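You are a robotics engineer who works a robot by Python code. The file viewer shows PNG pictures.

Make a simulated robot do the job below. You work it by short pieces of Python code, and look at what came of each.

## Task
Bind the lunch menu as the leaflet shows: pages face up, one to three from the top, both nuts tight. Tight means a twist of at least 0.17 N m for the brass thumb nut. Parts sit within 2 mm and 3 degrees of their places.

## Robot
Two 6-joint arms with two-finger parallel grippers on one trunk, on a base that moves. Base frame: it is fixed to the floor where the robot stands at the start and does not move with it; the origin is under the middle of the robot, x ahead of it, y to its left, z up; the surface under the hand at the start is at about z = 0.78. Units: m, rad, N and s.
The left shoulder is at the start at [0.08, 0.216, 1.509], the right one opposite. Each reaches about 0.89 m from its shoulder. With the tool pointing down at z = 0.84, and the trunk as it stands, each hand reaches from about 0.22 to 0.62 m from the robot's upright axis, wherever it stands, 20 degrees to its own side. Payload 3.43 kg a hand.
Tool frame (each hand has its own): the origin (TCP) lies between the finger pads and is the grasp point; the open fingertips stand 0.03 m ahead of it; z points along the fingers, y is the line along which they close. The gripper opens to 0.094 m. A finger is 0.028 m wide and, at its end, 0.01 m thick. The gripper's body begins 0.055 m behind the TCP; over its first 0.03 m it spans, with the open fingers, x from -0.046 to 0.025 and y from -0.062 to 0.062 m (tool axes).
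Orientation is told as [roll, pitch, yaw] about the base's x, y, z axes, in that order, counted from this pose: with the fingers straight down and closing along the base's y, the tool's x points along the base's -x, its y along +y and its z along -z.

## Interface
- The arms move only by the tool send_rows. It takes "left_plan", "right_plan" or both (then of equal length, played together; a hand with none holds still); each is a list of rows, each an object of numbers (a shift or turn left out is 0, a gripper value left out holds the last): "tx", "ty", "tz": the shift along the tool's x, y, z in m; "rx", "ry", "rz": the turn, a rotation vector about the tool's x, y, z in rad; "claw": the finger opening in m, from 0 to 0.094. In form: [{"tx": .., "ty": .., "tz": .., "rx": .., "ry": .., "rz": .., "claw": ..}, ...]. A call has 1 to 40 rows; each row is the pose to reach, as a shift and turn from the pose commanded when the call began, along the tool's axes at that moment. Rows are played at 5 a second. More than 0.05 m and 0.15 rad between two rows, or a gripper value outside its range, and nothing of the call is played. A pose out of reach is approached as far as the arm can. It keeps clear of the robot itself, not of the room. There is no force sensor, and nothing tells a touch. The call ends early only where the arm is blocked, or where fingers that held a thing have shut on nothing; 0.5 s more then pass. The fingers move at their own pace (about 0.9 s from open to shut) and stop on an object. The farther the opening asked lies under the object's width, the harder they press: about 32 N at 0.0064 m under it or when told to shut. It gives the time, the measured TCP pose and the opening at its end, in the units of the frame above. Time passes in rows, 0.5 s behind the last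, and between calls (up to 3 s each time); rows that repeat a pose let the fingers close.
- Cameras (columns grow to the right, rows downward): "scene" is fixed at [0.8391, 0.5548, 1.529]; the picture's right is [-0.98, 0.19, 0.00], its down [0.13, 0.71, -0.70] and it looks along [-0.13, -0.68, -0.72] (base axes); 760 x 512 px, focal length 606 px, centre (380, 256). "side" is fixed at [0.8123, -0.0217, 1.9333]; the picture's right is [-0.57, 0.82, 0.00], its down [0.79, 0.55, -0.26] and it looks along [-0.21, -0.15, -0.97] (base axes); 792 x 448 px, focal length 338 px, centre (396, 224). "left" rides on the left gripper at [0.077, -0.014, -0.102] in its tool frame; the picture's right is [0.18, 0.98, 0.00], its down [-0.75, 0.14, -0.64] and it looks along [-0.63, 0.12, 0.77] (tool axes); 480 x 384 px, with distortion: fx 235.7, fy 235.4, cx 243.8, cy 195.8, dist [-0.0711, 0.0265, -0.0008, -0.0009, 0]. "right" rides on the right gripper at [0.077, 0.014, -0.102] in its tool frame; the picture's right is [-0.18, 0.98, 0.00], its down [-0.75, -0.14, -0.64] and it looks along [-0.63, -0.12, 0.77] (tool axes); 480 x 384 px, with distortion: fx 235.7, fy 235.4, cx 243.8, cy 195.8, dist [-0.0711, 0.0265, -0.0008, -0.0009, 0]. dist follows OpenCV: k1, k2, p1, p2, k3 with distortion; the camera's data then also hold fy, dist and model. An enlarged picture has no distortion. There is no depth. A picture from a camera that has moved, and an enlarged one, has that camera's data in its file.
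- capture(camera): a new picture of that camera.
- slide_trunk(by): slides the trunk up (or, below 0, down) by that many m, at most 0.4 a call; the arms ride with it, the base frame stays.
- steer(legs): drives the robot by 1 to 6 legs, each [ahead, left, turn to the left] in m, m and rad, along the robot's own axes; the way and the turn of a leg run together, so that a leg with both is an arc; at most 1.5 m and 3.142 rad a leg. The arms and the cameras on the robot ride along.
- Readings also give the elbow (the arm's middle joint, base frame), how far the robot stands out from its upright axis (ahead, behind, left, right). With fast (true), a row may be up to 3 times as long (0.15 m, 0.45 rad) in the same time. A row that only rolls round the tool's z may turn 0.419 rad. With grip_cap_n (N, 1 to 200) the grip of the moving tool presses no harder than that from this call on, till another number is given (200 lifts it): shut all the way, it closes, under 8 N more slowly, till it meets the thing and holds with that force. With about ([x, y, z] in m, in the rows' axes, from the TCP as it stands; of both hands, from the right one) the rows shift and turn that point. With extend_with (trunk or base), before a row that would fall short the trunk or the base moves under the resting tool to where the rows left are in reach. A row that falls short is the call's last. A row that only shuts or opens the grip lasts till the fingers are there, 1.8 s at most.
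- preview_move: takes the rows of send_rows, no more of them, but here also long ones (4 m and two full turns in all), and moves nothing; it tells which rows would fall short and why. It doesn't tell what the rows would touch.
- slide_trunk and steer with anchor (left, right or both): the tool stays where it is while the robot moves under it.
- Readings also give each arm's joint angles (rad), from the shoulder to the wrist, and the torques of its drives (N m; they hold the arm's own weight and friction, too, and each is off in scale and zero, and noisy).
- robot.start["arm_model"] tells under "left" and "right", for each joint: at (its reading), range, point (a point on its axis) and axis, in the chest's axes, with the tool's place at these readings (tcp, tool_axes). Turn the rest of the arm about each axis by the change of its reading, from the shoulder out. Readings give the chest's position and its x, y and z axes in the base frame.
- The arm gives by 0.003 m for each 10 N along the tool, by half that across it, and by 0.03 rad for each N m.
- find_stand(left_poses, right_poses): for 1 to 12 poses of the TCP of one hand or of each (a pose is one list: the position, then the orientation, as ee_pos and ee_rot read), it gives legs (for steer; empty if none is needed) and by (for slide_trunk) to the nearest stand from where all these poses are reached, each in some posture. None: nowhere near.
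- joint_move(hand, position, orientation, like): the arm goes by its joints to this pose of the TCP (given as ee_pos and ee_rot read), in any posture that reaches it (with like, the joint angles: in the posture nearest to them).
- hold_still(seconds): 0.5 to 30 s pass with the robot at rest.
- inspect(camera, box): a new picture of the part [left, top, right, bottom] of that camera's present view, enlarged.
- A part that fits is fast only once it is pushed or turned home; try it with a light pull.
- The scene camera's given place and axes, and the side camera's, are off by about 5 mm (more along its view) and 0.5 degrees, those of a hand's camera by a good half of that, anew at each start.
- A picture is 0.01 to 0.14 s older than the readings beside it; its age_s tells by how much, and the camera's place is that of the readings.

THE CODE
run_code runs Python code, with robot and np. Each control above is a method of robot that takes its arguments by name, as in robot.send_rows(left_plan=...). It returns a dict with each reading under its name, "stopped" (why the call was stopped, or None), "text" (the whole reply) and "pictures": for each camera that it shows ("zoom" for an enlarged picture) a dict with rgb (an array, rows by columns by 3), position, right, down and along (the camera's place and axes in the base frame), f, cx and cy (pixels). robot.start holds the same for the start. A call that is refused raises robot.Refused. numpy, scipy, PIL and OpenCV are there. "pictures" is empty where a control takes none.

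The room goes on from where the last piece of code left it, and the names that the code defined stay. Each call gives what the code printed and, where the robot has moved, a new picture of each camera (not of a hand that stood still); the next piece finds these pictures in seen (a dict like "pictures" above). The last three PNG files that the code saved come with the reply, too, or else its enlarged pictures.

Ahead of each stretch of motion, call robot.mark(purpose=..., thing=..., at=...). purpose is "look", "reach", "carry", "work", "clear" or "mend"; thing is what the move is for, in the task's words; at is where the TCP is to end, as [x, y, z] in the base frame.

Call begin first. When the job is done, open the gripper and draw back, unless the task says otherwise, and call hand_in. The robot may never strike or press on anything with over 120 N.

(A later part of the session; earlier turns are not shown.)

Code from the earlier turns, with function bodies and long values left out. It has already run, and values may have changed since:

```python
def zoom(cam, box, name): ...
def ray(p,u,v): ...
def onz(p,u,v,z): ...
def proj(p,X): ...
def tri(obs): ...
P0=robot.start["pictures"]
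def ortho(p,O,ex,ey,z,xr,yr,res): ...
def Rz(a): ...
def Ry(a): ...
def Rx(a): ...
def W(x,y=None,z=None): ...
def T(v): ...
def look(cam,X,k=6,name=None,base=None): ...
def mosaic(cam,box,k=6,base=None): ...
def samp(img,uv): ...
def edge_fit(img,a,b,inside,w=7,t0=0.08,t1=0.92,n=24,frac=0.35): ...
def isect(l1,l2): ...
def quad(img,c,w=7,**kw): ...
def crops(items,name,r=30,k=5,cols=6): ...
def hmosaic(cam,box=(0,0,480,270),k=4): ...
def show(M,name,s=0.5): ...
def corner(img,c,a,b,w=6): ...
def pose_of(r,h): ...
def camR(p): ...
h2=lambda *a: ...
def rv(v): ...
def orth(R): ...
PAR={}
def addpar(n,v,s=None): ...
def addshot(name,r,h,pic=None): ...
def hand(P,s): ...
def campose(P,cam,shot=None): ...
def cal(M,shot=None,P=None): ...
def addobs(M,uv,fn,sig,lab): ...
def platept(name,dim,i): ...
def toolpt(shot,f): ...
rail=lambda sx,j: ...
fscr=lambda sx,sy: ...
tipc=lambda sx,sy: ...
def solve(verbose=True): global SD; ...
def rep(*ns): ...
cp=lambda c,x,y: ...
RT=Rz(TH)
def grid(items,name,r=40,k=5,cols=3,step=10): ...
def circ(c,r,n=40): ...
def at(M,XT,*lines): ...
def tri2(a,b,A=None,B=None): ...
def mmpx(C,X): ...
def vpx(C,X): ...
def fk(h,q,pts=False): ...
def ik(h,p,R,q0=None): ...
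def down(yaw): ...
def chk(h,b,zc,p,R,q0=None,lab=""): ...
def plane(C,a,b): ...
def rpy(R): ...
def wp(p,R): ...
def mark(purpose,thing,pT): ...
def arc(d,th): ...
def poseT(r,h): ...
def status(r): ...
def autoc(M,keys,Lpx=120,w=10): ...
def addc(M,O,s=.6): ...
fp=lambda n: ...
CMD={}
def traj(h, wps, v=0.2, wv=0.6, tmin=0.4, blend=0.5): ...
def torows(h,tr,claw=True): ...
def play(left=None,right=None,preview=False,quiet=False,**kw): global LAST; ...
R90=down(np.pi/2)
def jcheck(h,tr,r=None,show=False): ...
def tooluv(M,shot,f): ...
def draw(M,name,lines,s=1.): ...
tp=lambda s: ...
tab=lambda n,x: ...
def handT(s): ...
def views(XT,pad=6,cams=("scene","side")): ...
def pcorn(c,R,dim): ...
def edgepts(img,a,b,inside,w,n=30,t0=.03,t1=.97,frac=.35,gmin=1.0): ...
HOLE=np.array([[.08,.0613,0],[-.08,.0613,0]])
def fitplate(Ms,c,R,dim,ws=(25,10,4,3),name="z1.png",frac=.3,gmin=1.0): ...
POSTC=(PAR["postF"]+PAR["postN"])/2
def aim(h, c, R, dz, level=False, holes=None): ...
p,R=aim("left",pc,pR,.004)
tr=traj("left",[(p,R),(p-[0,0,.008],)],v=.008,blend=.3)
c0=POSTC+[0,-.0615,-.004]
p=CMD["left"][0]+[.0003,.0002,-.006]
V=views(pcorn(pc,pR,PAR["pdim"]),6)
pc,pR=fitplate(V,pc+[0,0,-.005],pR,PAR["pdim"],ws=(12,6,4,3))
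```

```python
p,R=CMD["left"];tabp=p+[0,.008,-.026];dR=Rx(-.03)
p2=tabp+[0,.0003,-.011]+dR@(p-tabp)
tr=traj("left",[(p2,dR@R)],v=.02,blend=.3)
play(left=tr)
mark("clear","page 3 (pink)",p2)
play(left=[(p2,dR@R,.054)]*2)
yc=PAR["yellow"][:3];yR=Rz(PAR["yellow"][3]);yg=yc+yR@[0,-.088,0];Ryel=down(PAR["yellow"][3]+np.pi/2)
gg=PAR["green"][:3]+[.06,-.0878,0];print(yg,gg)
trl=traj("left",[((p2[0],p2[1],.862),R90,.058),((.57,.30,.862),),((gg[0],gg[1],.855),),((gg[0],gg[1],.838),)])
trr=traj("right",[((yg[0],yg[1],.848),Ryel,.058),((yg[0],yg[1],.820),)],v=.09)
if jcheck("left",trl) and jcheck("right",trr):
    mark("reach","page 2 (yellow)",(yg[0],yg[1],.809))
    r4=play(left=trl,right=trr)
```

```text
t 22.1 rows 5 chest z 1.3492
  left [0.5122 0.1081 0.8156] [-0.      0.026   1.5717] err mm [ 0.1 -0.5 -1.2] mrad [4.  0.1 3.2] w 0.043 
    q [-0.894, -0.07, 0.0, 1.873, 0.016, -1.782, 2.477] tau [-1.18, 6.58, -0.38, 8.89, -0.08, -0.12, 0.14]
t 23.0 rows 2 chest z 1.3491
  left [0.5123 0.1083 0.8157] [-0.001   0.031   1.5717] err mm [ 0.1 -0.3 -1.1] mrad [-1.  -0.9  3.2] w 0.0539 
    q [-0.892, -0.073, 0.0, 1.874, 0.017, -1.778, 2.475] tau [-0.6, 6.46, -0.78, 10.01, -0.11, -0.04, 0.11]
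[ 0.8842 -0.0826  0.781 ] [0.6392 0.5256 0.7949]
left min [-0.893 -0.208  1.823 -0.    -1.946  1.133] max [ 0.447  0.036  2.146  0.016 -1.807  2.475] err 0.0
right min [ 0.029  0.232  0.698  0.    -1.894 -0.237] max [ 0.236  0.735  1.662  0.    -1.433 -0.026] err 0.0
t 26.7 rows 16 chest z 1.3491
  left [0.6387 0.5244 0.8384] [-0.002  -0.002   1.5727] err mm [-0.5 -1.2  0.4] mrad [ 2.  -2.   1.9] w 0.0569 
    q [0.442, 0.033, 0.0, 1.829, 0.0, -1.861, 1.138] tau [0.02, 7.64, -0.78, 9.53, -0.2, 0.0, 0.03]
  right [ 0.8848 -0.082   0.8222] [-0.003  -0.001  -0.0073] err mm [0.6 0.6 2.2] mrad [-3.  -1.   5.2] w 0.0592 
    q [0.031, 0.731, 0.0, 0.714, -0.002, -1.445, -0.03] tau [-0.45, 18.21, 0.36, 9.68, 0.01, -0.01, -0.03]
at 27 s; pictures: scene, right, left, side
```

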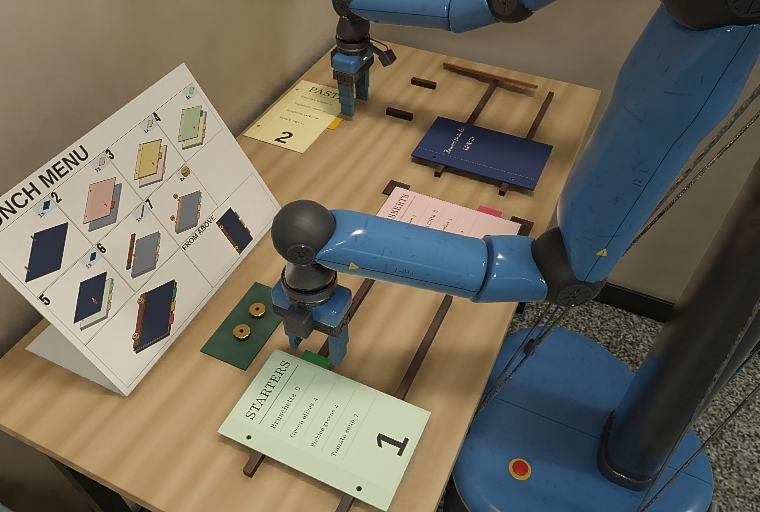

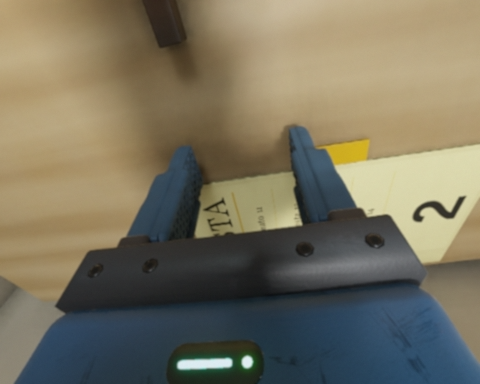

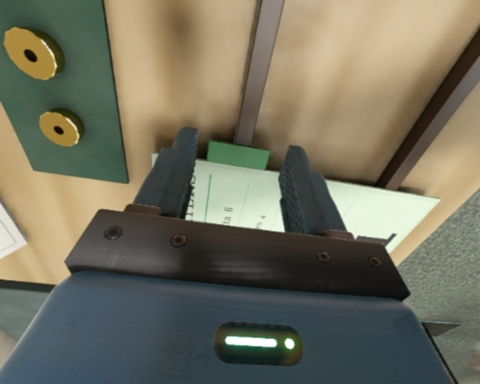

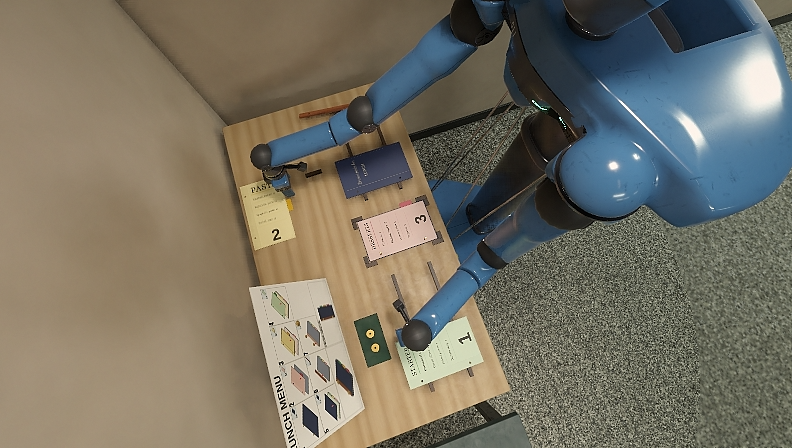

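```python
Cd=cal(P0["side"]);Cs=cal(P0["scene"])
a=T(onz(Cd,254.5,250.5,.781));b=T(onz(Cd,296,237.5,.781));print(a,b,T(onz(Cs,243.5,135,.781)),T(onz(Cs,303.5,153,.781)))
c0=(a+b)/2+[0,-.122,0]
V=views(pcorn(c0,yR,PAR["pdim"]),8);show(V[0],"z2.png",1.3)
yc,yR=fitplate(V,c0,yR,PAR["pdim"],ws=(15,8,4,3))
```

```text
[1.057  0.1001 0.781 ] [0.911  0.1029 0.781 ] [1.0548 0.1004 0.781 ] [0.9099 0.1006 0.781 ]
centre [ 0.9827 -0.021   0.7809] rot mrad [    0.2     0.  -1579.2] inl 203 / 219 med 0.1
 hole-post mm: far [ 390.91 -358.32  -31.12] near [ 552.31 -198.79  -31.73]
at 27 s; pictures: z2.png, z1.png
```

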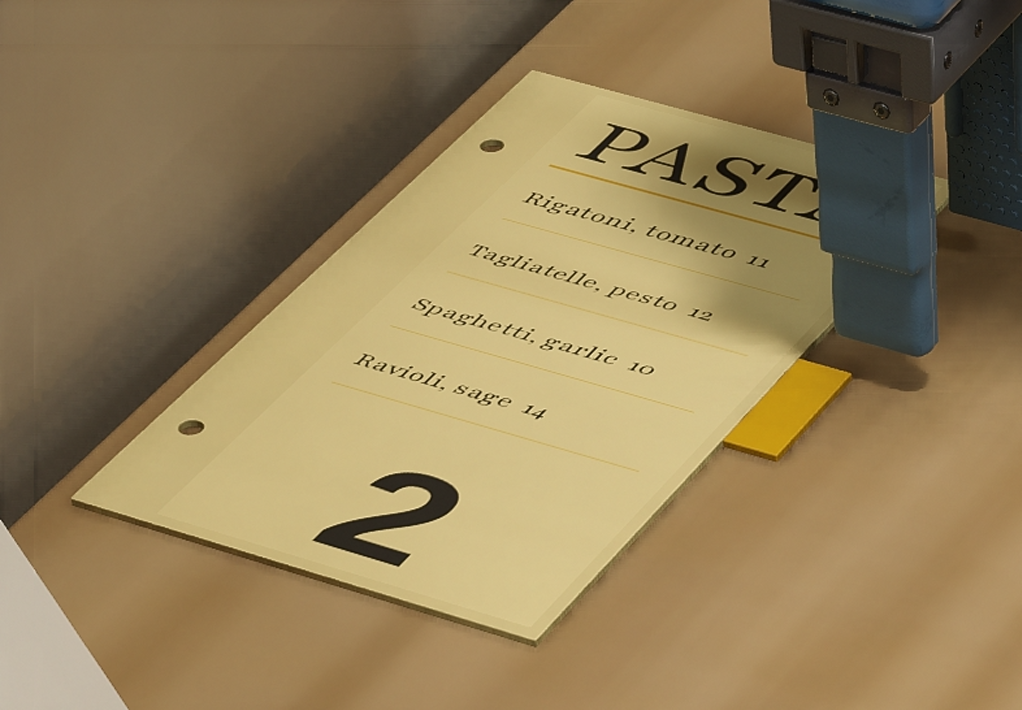

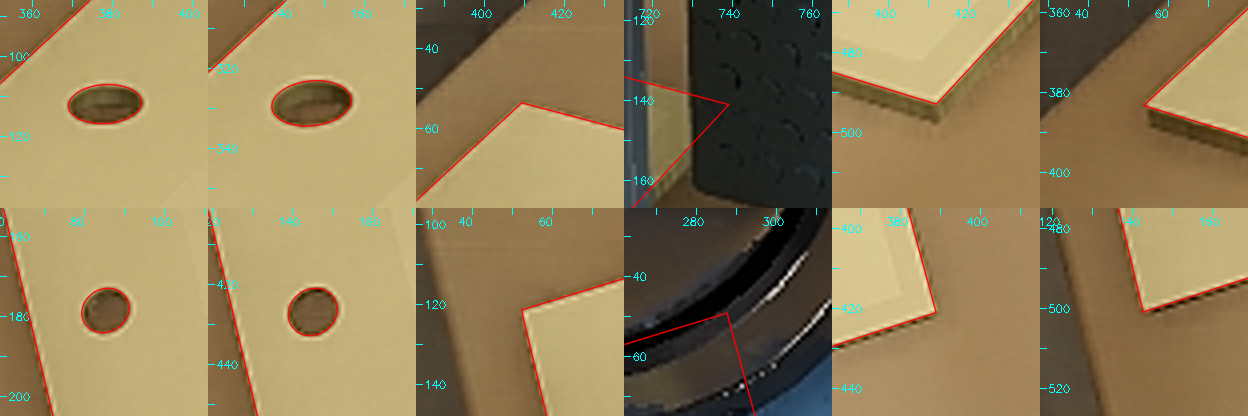

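```python
yg=yc+yR@[0,-.088,0];Ryel=down(-1.5792+np.pi/2-.002)
tr=traj("right",[((yg[0]-.0005,yg[1],.820),Ryel),((yg[0]-.0005,yg[1],.8125),)],v=.08,blend=.4)
if jcheck("right",tr):
    mark("reach","page 2 (yellow)",(yg[0],yg[1],.809))
    r5=play(right=tr)
MR3=hmosaic("right",(120,90,360,186));addshot("R3",r5,"right",MR3);MR3["shot"]="R3"
V=views(pcorn(yc,yR,PAR["pdim"]),14)
yc,yR=fitplate(V,yc,yR,PAR["pdim"],ws=(15,8,4,3),name=None)
tab2=lambda c,R,x:np.array([RT@(c+R@[x+a,b,0]) for a,b in[(-.04,-.0725),(-.022,-.0725),(-.022,-.089),(.022,-.089),(.022,-.0725),(.04,-.0725)]])
draw(MR3,"z1.png",tp("R3")+[tab2(yc,yR,0)],1.2);draw(V[0],"z2.png",tp("R3")+[tab2(yc,yR,0)],1.4)
```

```text
right min [-0.077  0.736  0.497  0.    -1.432 -0.019] max [ 0.023  0.826  0.695  0.    -1.323  0.078] err 0.0
t 28.4 rows 7 chest z 1.3491
  right [ 0.8954 -0.0172  0.8146] [-0.003   0.001  -0.0073] err mm [1.2 3.  2.1] mrad [-3.   1.   3.1] w 0.0592 
    q [-0.079, 0.829, 0.0, 0.499, -0.002, -1.33, 0.079] tau [-0.33, 19.52, 0.25, 9.55, 0.08, 0.04, -0.11]
centre [ 0.9827 -0.021   0.7809] rot mrad [    0.2     0.1 -1579.1] inl 165 / 174 med 0.1
 hole-post mm: far [ 390.93 -358.35  -31.15] near [ 552.33 -198.81  -31.76]
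at 28 s; pictures: scene, right, side, z1.png, z2.png
```

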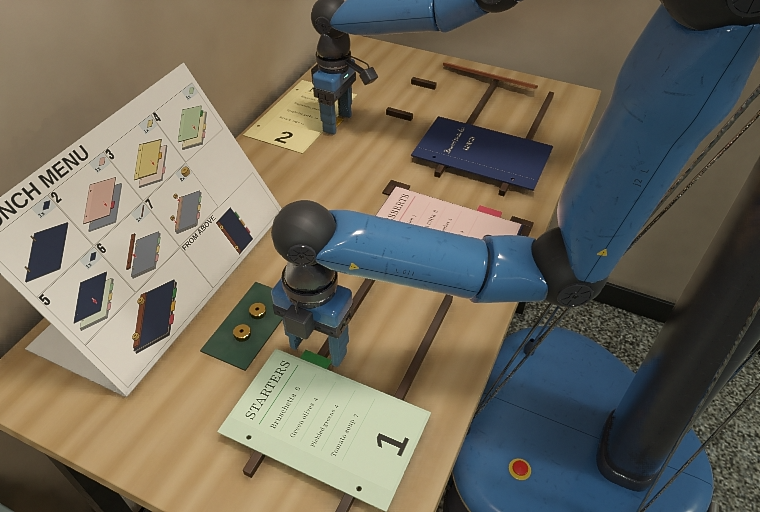

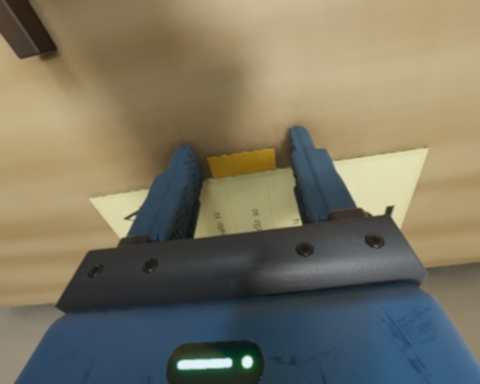

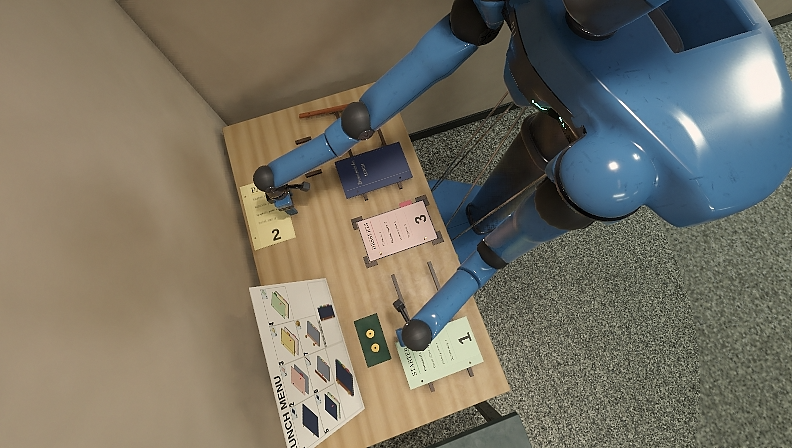

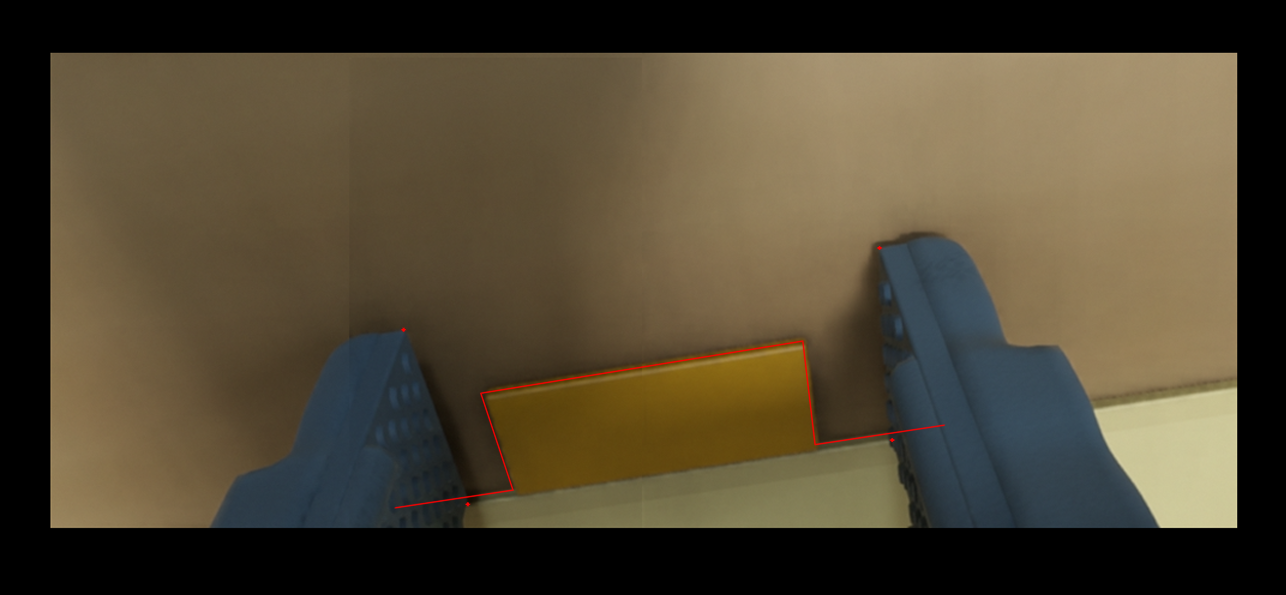

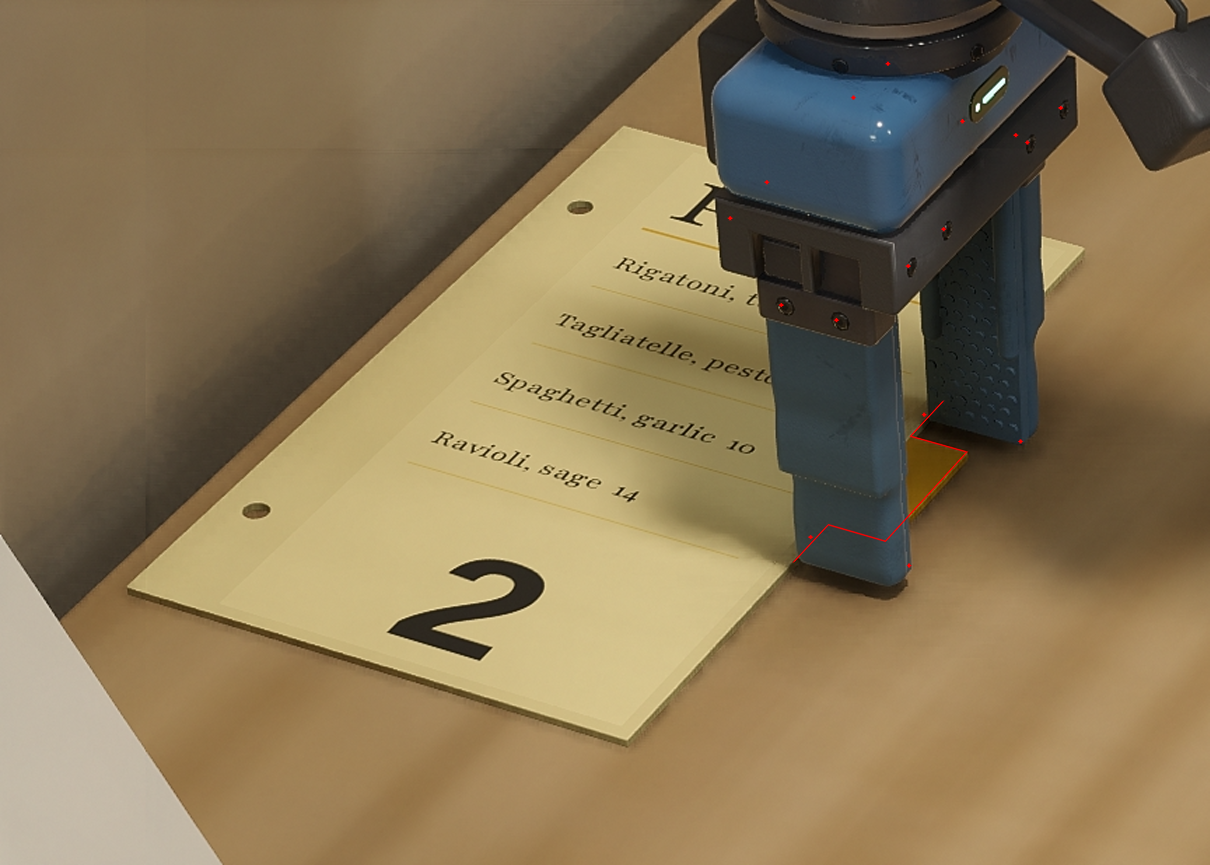

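```python
def fixed(X): X=np.array(X);return lambda P:X
tb=tab2(yc,yR,0)
for uv,X in[((804,347),tb[2]),((486,399),tb[3]),((816,449),tb[1]),((515,495),tb[4])]: addobs(MR3,np.array(uv)/1.2,fixed(X),1.5,"tab")
for uv,f in[((785,306),fscr(-1,1)),((840,321),fscr(1,1)),((910,267),rail(1,3)),((946,231),rail(1,2)),((1029,144),rail(1,1)),((1062,109),rail(1,0))]: addobs(V[0],np.array(uv)/1.4,toolpt("R3",f),.8,"r")
solve();t,R=handT("R3");print(t,np.round(rpy(R),4),"cmd",CMD["right"][0])
print((T(tb)-t)@R)
```

```text
cost 35.139891915147075 n 123
[ 0.8945 -0.0182  0.8139] [-0.0026  0.001  -0.0082] cmd [ 0.8942 -0.0203  0.8125]
[[-0.0158  0.038   0.0329]
 [-0.0158  0.02    0.033 ]
 [ 0.0007  0.02    0.033 ]
 [ 0.0008 -0.024   0.0331]
 [-0.0157 -0.024   0.0331]
 [-0.0157 -0.042   0.0331]]
at 28 s; pictures: none, as the robot has not moved
```

```python
p,R=CMD["right"];p=p+[0,-.002,-.0064];R=Rx(.002)@R
tr=traj("right",[(p+[0,0,.003],R),(p,)],v=.01,blend=.3)
play(right=tr)
r6=play(right=[(p,R,.036)])
a=zoom("right",[170,110,330,238],"z1.png");b=look("scene",W(.895,-.02,.80),6,"z2.png")
```

```text
t 29.6 rows 5 chest z 1.3497
  right [ 0.8939 -0.0211  0.8095] [-0.001  -0.001  -0.0073] err mm [-0.3  1.2  3.4] mrad [-3.  -1.   3.1] w 0.0589 
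    q [-0.073, 0.846, 0.0, 0.447, 0.0, -1.295, 0.073] tau [-0.36, 17.21, 0.41, 8.08, 0.02, 1.14, 0.0]
t 30.3 rows 1 chest z 1.3495
  right [ 0.8943 -0.0208  0.8095] [-0.001  -0.001  -0.0073] err mm [0.1 1.5 3.4] mrad [-3.  -1.   3.1] w 0.0432 
    q [-0.073, 0.848, 0.0, 0.443, 0.0, -1.293, 0.073] tau [-0.14, 17.09, 0.37, 7.0, 0.17, 0.69, -0.07]
at 30 s; pictures: scene, right, side, z1.png, z2.png
```

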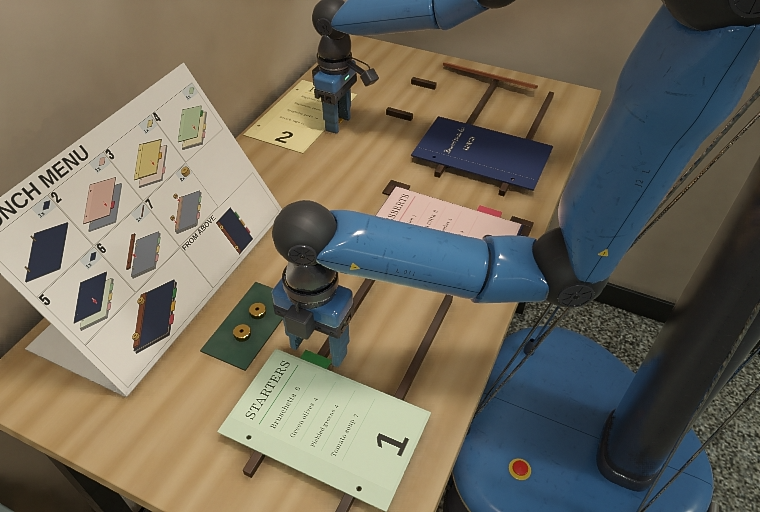

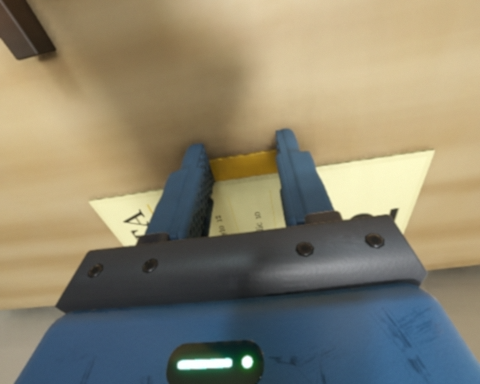

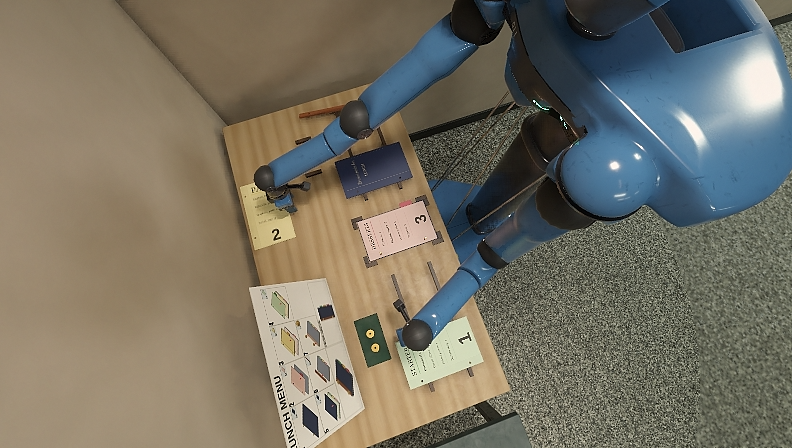

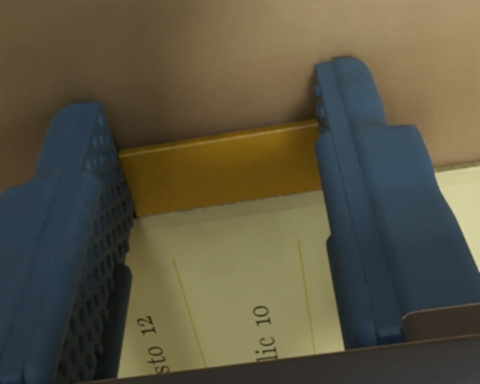

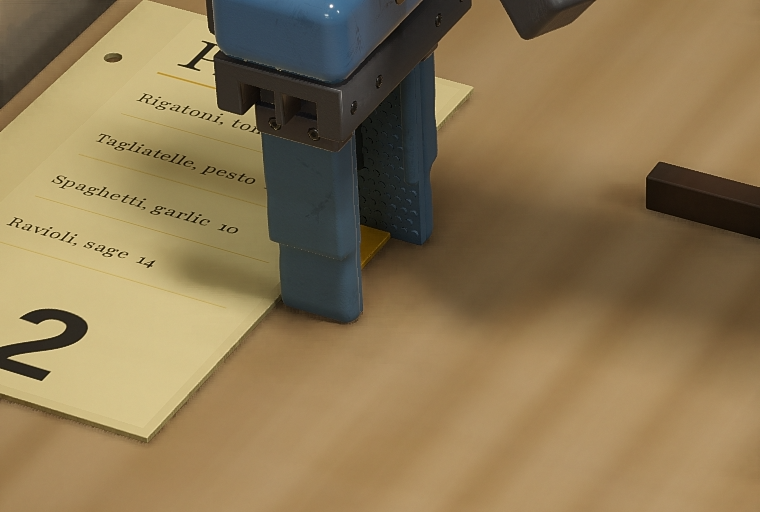

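```python
mark("carry","page 2 (yellow)",(.5725,.108,.82))
p,R=CMD["right"]
tr=traj("right",[(p+[0,0,.008],),(p+[-.008,0,.022],)],v=.025,blend=.4)
r7=play(right=tr)
c0=yc+[-.008,0,.02]
V=views(pcorn(c0,yR,PAR["pdim"]),12);show(V[0],"z2.png",1.2)
yc,yR=fitplate(V,c0,yR,PAR["pdim"],ws=(15,8,4,3))
```

```text
t 32.1 rows 7 chest z 1.3485
  right [ 0.8868 -0.02    0.8284] [-0.001   0.001  -0.0073] err mm [0.6 2.2 0.3] mrad [-3.   1.   3.1] w 0.043 
    q [-0.075, 0.738, 0.0, 0.721, 0.0, -1.461, 0.075] tau [-0.59, 18.78, 0.19, 9.84, -0.02, 0.23, 0.0]
centre [ 0.9737 -0.0211  0.7994] rot mrad [    0.1     1.4 -1578.7] inl 168 / 181 med 0.08
 hole-post mm: far [ 382.08 -358.34  -12.87] near [ 543.37 -198.86  -13.26]
at 32 s; pictures: scene, right, side, z2.png, z1.png
```

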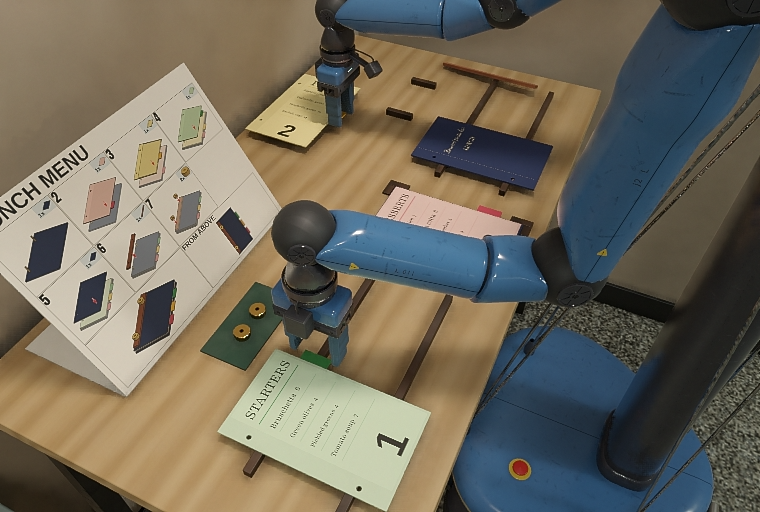

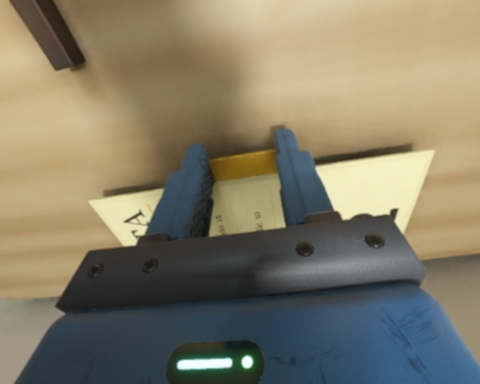

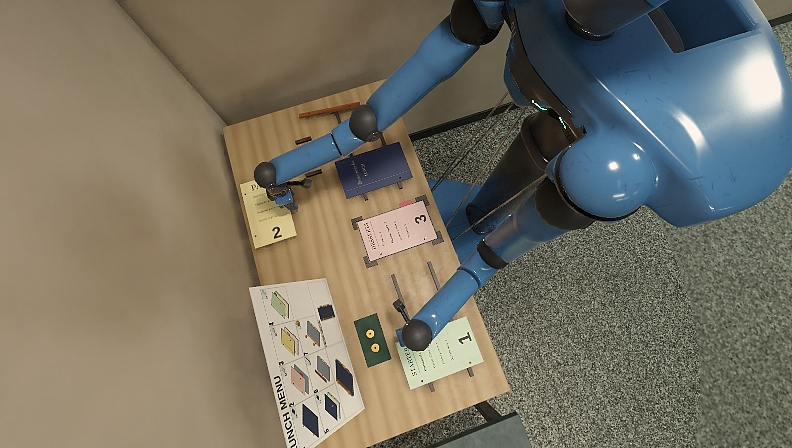

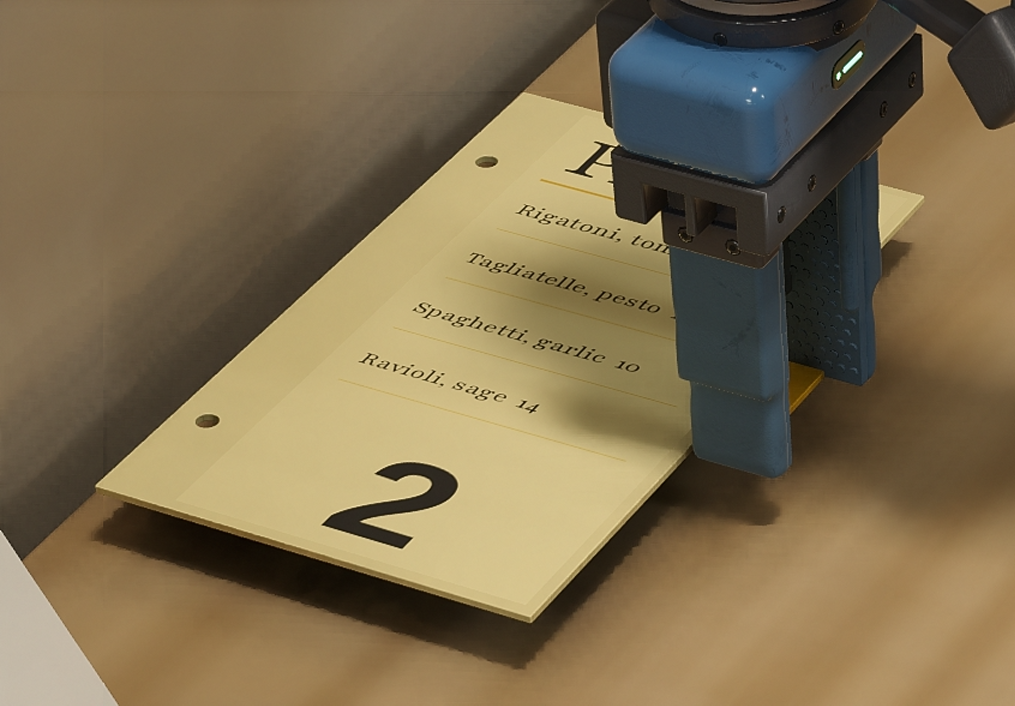

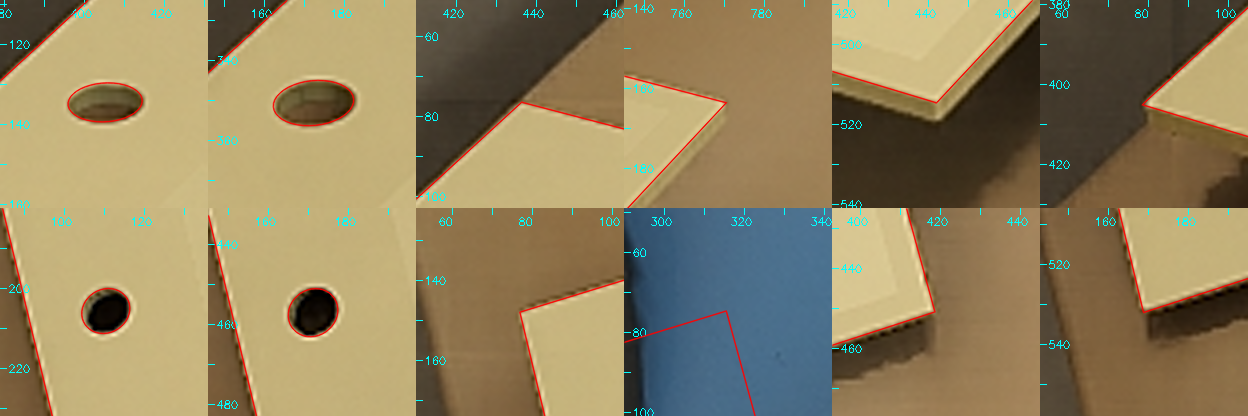

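```python
POSTC=np.array([.5725,.2569,.8123]);PYAW=-.0005
PAR["postF"]=POSTC+Rz(PYAW)@[.08,0,0];PAR["postN"]=POSTC-Rz(PYAW)@[.08,0,0]
p,R=aim("right",yc,yR,.0045);p0,R0=CMD["right"];print(p)
tr=traj("right",[((.84,-.003,.851),down(.12)),((p[0],p[1],.853),R),(p,)],v=.13,wv=.55,blend=.7)
rel=(pcorn(yc,yR,PAR["pdim"])-p0)@R0
K=np.array([q+rel@Q.T for q,Q,_ in tr]);print("max x",K[...,0].max(),"max y where x>0.8",K[K[...,0]>.8][:,1].max(),"min z near posts",K[8:-3,:,2].min())
if jcheck("right",tr) and K[...,0].max()<1.07 and K[K[...,0]>.8][:,1].max()<.25:
    play(right=tr)
    c0=POSTC+[0,-.0615,.0045]
    V=views(pcorn(c0,np.eye(3),PAR["pdim"]),6);show(V[0],"z2.png",.8)
    yc,yR=fitplate(V,c0,np.eye(3),PAR["pdim"],ws=(12,6,4,3))
```

```text
[0.5742 0.1078 0.8455]
max x 1.0429856769980723 max y where x>0.8 0.21981389642219268 min z near posts 0.8219125016547534
right min [-0.565 -0.091  0.771  0.    -1.917 -1.011] max [-0.075  0.713  1.989  0.002 -1.484  0.067] err 0.0
t 36.3 rows 20 chest z 1.3485
  right [0.5739 0.1088 0.8477] [0.006  0.003  1.5687] err mm [-0.3  1.   2.2] mrad [-3.   4.   0.9] w 0.043 
    q [-0.567, -0.086, 0.0, 1.986, 0.0, -1.906, -1.009] tau [-0.09, 7.07, -0.05, 9.64, 0.13, -0.03, -0.04]
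centre [0.5734 0.1963 0.818 ] rot mrad [-6.5  7.  -2.3] inl 186 / 196 med 0.09
 hole-post mm: far [1.07 0.72 4.78] near [1.08 1.01 5.89]
at 36 s; pictures: scene, right, side, z2.png, z1.png
```

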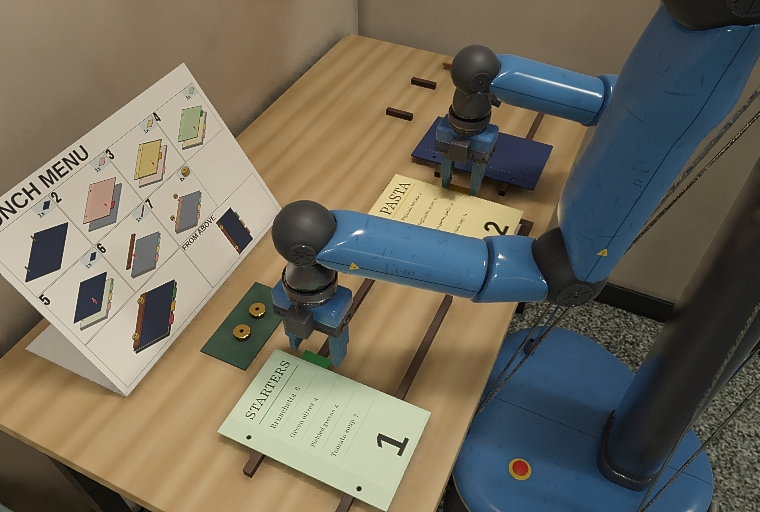

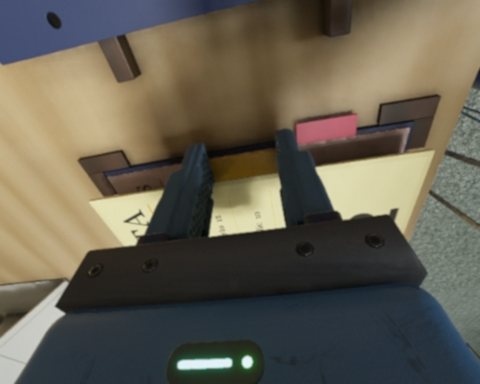

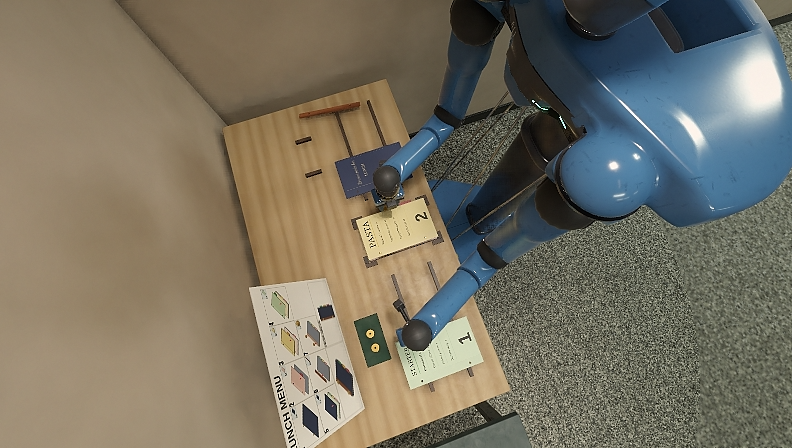

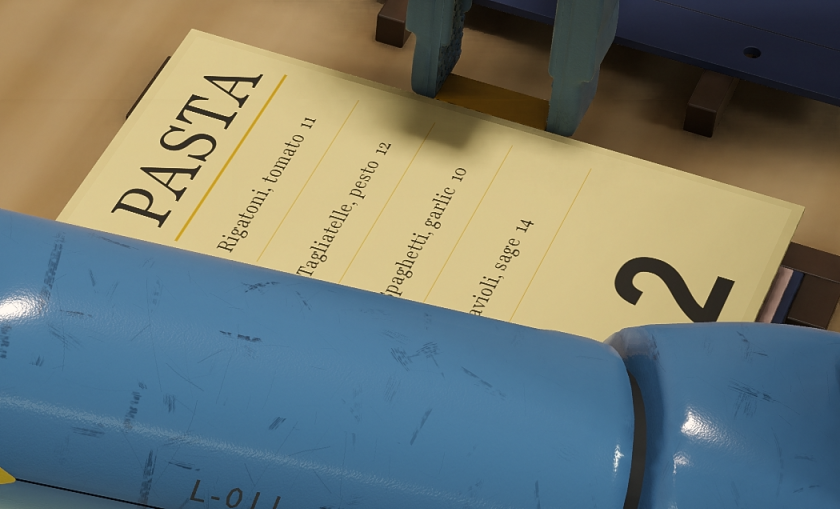

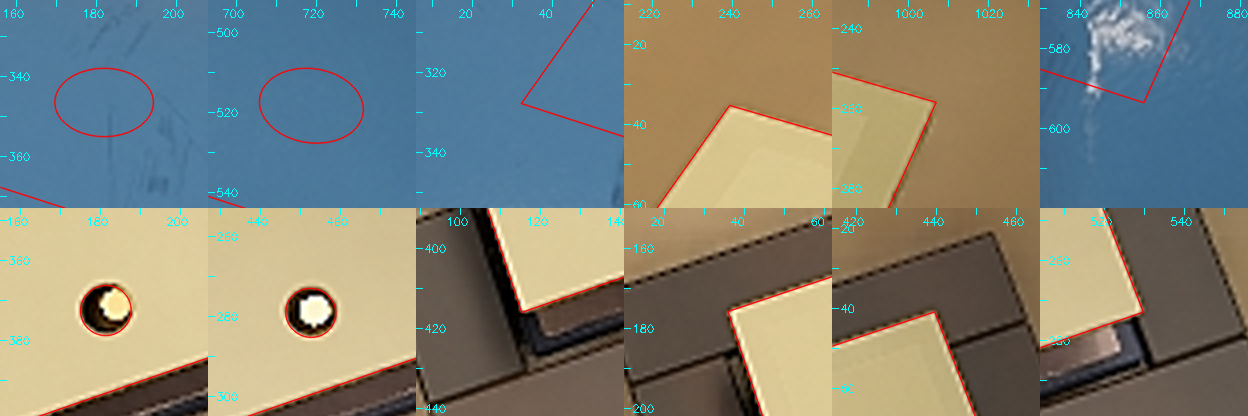

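```python
def nudge(h,c,R,dz,dim=None,gain=1.,v=.008,holes=None,**kw):
    dim=PAR["pdim"] if dim is None else dim
    hc=c+(HOLE if holes is None else holes).mean(0)@R.T;d=POSTC+[0,0,dz]-hc;d[:2]*=gain
    play(**{h:traj(h,[(CMD[h][0]+d,)],v=v,blend=.25)})
    global V
    V=views(pcorn(c+d,R,dim),6)
    return fitplate(V,c+d,R,dim,ws=(12,6,4,3),**kw)
yc,yR=nudge("right",yc,yR,.0028,gain=.9)
```

```text
t 37.2 rows 4 chest z 1.3485
  right [0.5736 0.1079 0.844 ] [0.003  0.     1.5667] err mm [0.3 0.9 1. ] mrad [ 0.   1.  -1.1] w 0.043 
    q [-0.565, -0.091, 0.0, 1.981, 0.002, -1.895, -1.009] tau [-0.18, 6.89, 0.28, 9.95, -0.1, 0.0, -0.02]
centre [0.5736 0.196  0.8153] rot mrad [-2.9  7.3 -4. ] inl 181 / 196 med 0.1
 hole-post mm: far [1.34 0.35 2.22] near [1.35 0.91 3.38]
at 37 s; pictures: scene, right, side, z1.png
```

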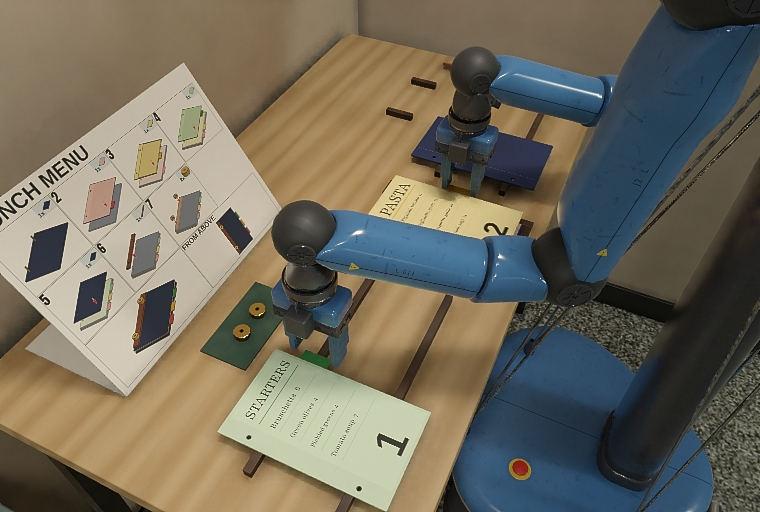

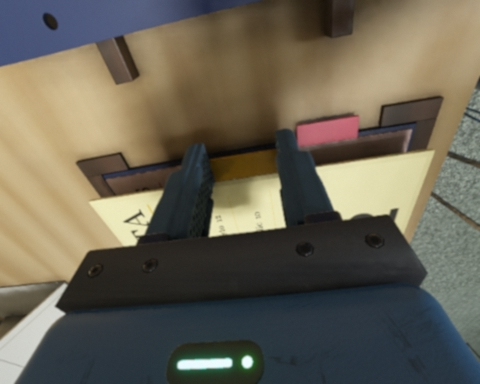

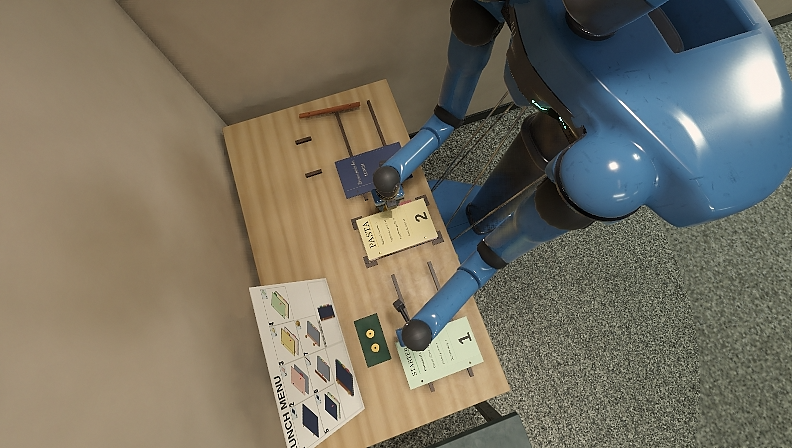

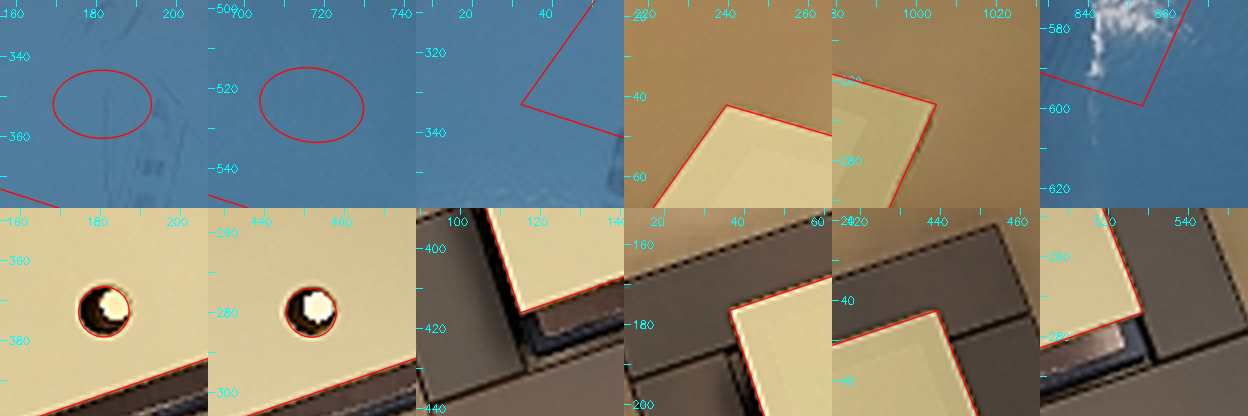

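```python
def step(h,c,R,d,dR=None,dim=None,v=.008,exp=None,**kw):
    dim=PAR["pdim"] if dim is None else dim;d=np.array(d)/1000
    play(**{h:traj(h,[(CMD[h][0]+d,None if dR is None else rv(np.array(dR)/1000)@CMD[h][1])],v=v,blend=.25)})
    global V
    V=views(pcorn(c+d,R,dim),6)
    return fitplate(V,c+d,R,dim,ws=(12,6,4,3),**kw)
yc,yR=step("right",yc,yR,[-1.15,-.6,0],[0,0,1.5])
```

```text
t 38.2 rows 3 chest z 1.3485
  right [0.5735 0.1079 0.8439] [0.005  0.     1.5677] err mm [1.3 1.4 0.9] mrad [ 0.   3.  -1.6] w 0.043 
    q [-0.564, -0.094, 0.0, 1.981, 0.0, -1.892, -1.012] tau [-0.38, 6.9, 0.35, 9.21, 0.06, 0.14, 0.0]
centre [0.5724 0.1945 0.8141] rot mrad [-4.3  7.4 -3.5] inl 180 / 194 med 0.08
 hole-post mm: far [ 0.12 -1.09  0.94] near [ 0.13 -0.61  2.13]
at 38 s; pictures: scene, side, z1.png
```

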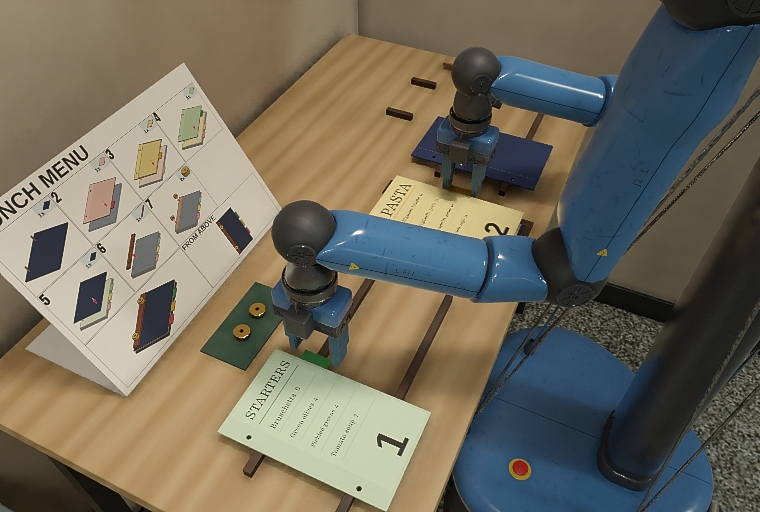

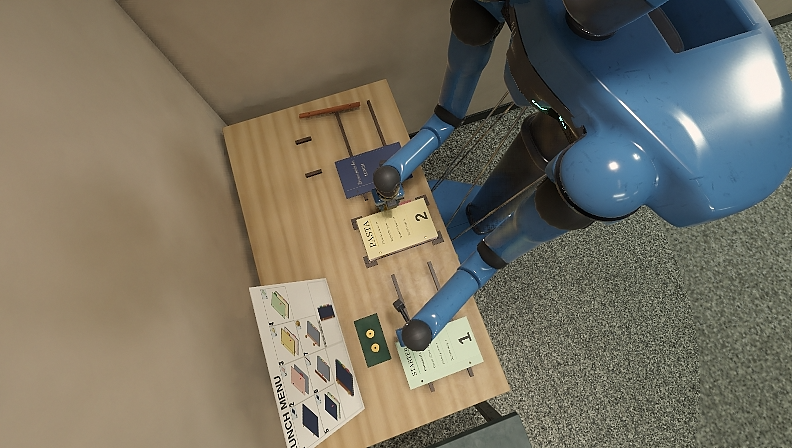

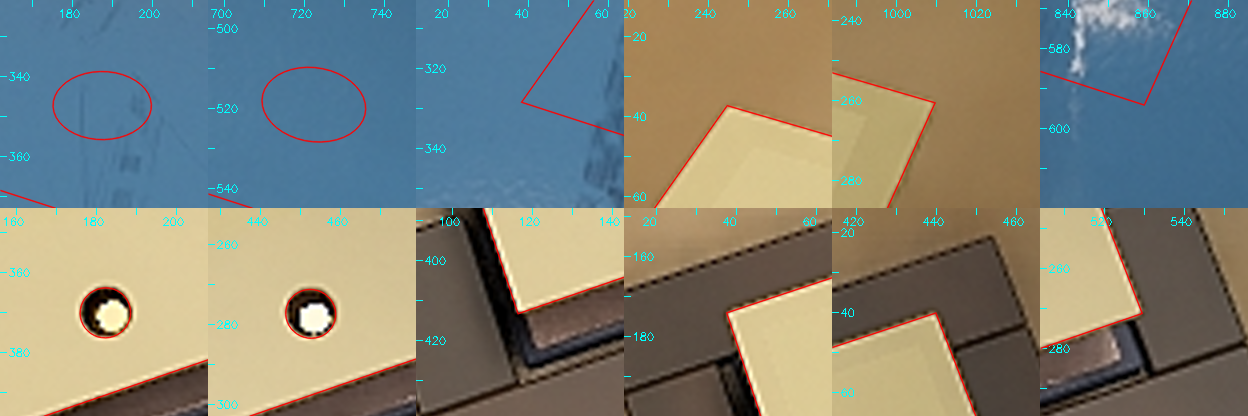

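```python
p=CMD["right"][0]
play(right=traj("right",[(p+[0,.0007,-.0004],),(p+[0,.0007,-.003],)],v=.005,blend=.2))
V=views(pcorn(yc,yR,PAR["pdim"]),6)
yc,yR=fitplate(V,yc+[0,.0007,-.003],yR,PAR["pdim"],ws=(12,6,4,3))
```

```text
t 39.2 rows 5 chest z 1.3485
  right [0.573  0.1081 0.8408] [0.005  0.002  1.5677] err mm [0.9 1.  0.8] mrad [-2.   3.  -1.6] w 0.043 
    q [-0.567, -0.094, 0.0, 1.974, 0.0, -1.887, -1.009] tau [-0.63, 6.46, 0.51, 10.15, -0.01, 0.14, 0.01]
centre [0.5723 0.1956 0.812 ] rot mrad [-4.5  8.  -3.1] inl 182 / 193 med 0.07
 hole-post mm: far [-0.02 -0.02 -1.2 ] near [-0.02  0.39  0.08]
at 39 s; pictures: scene, side, z1.png
```

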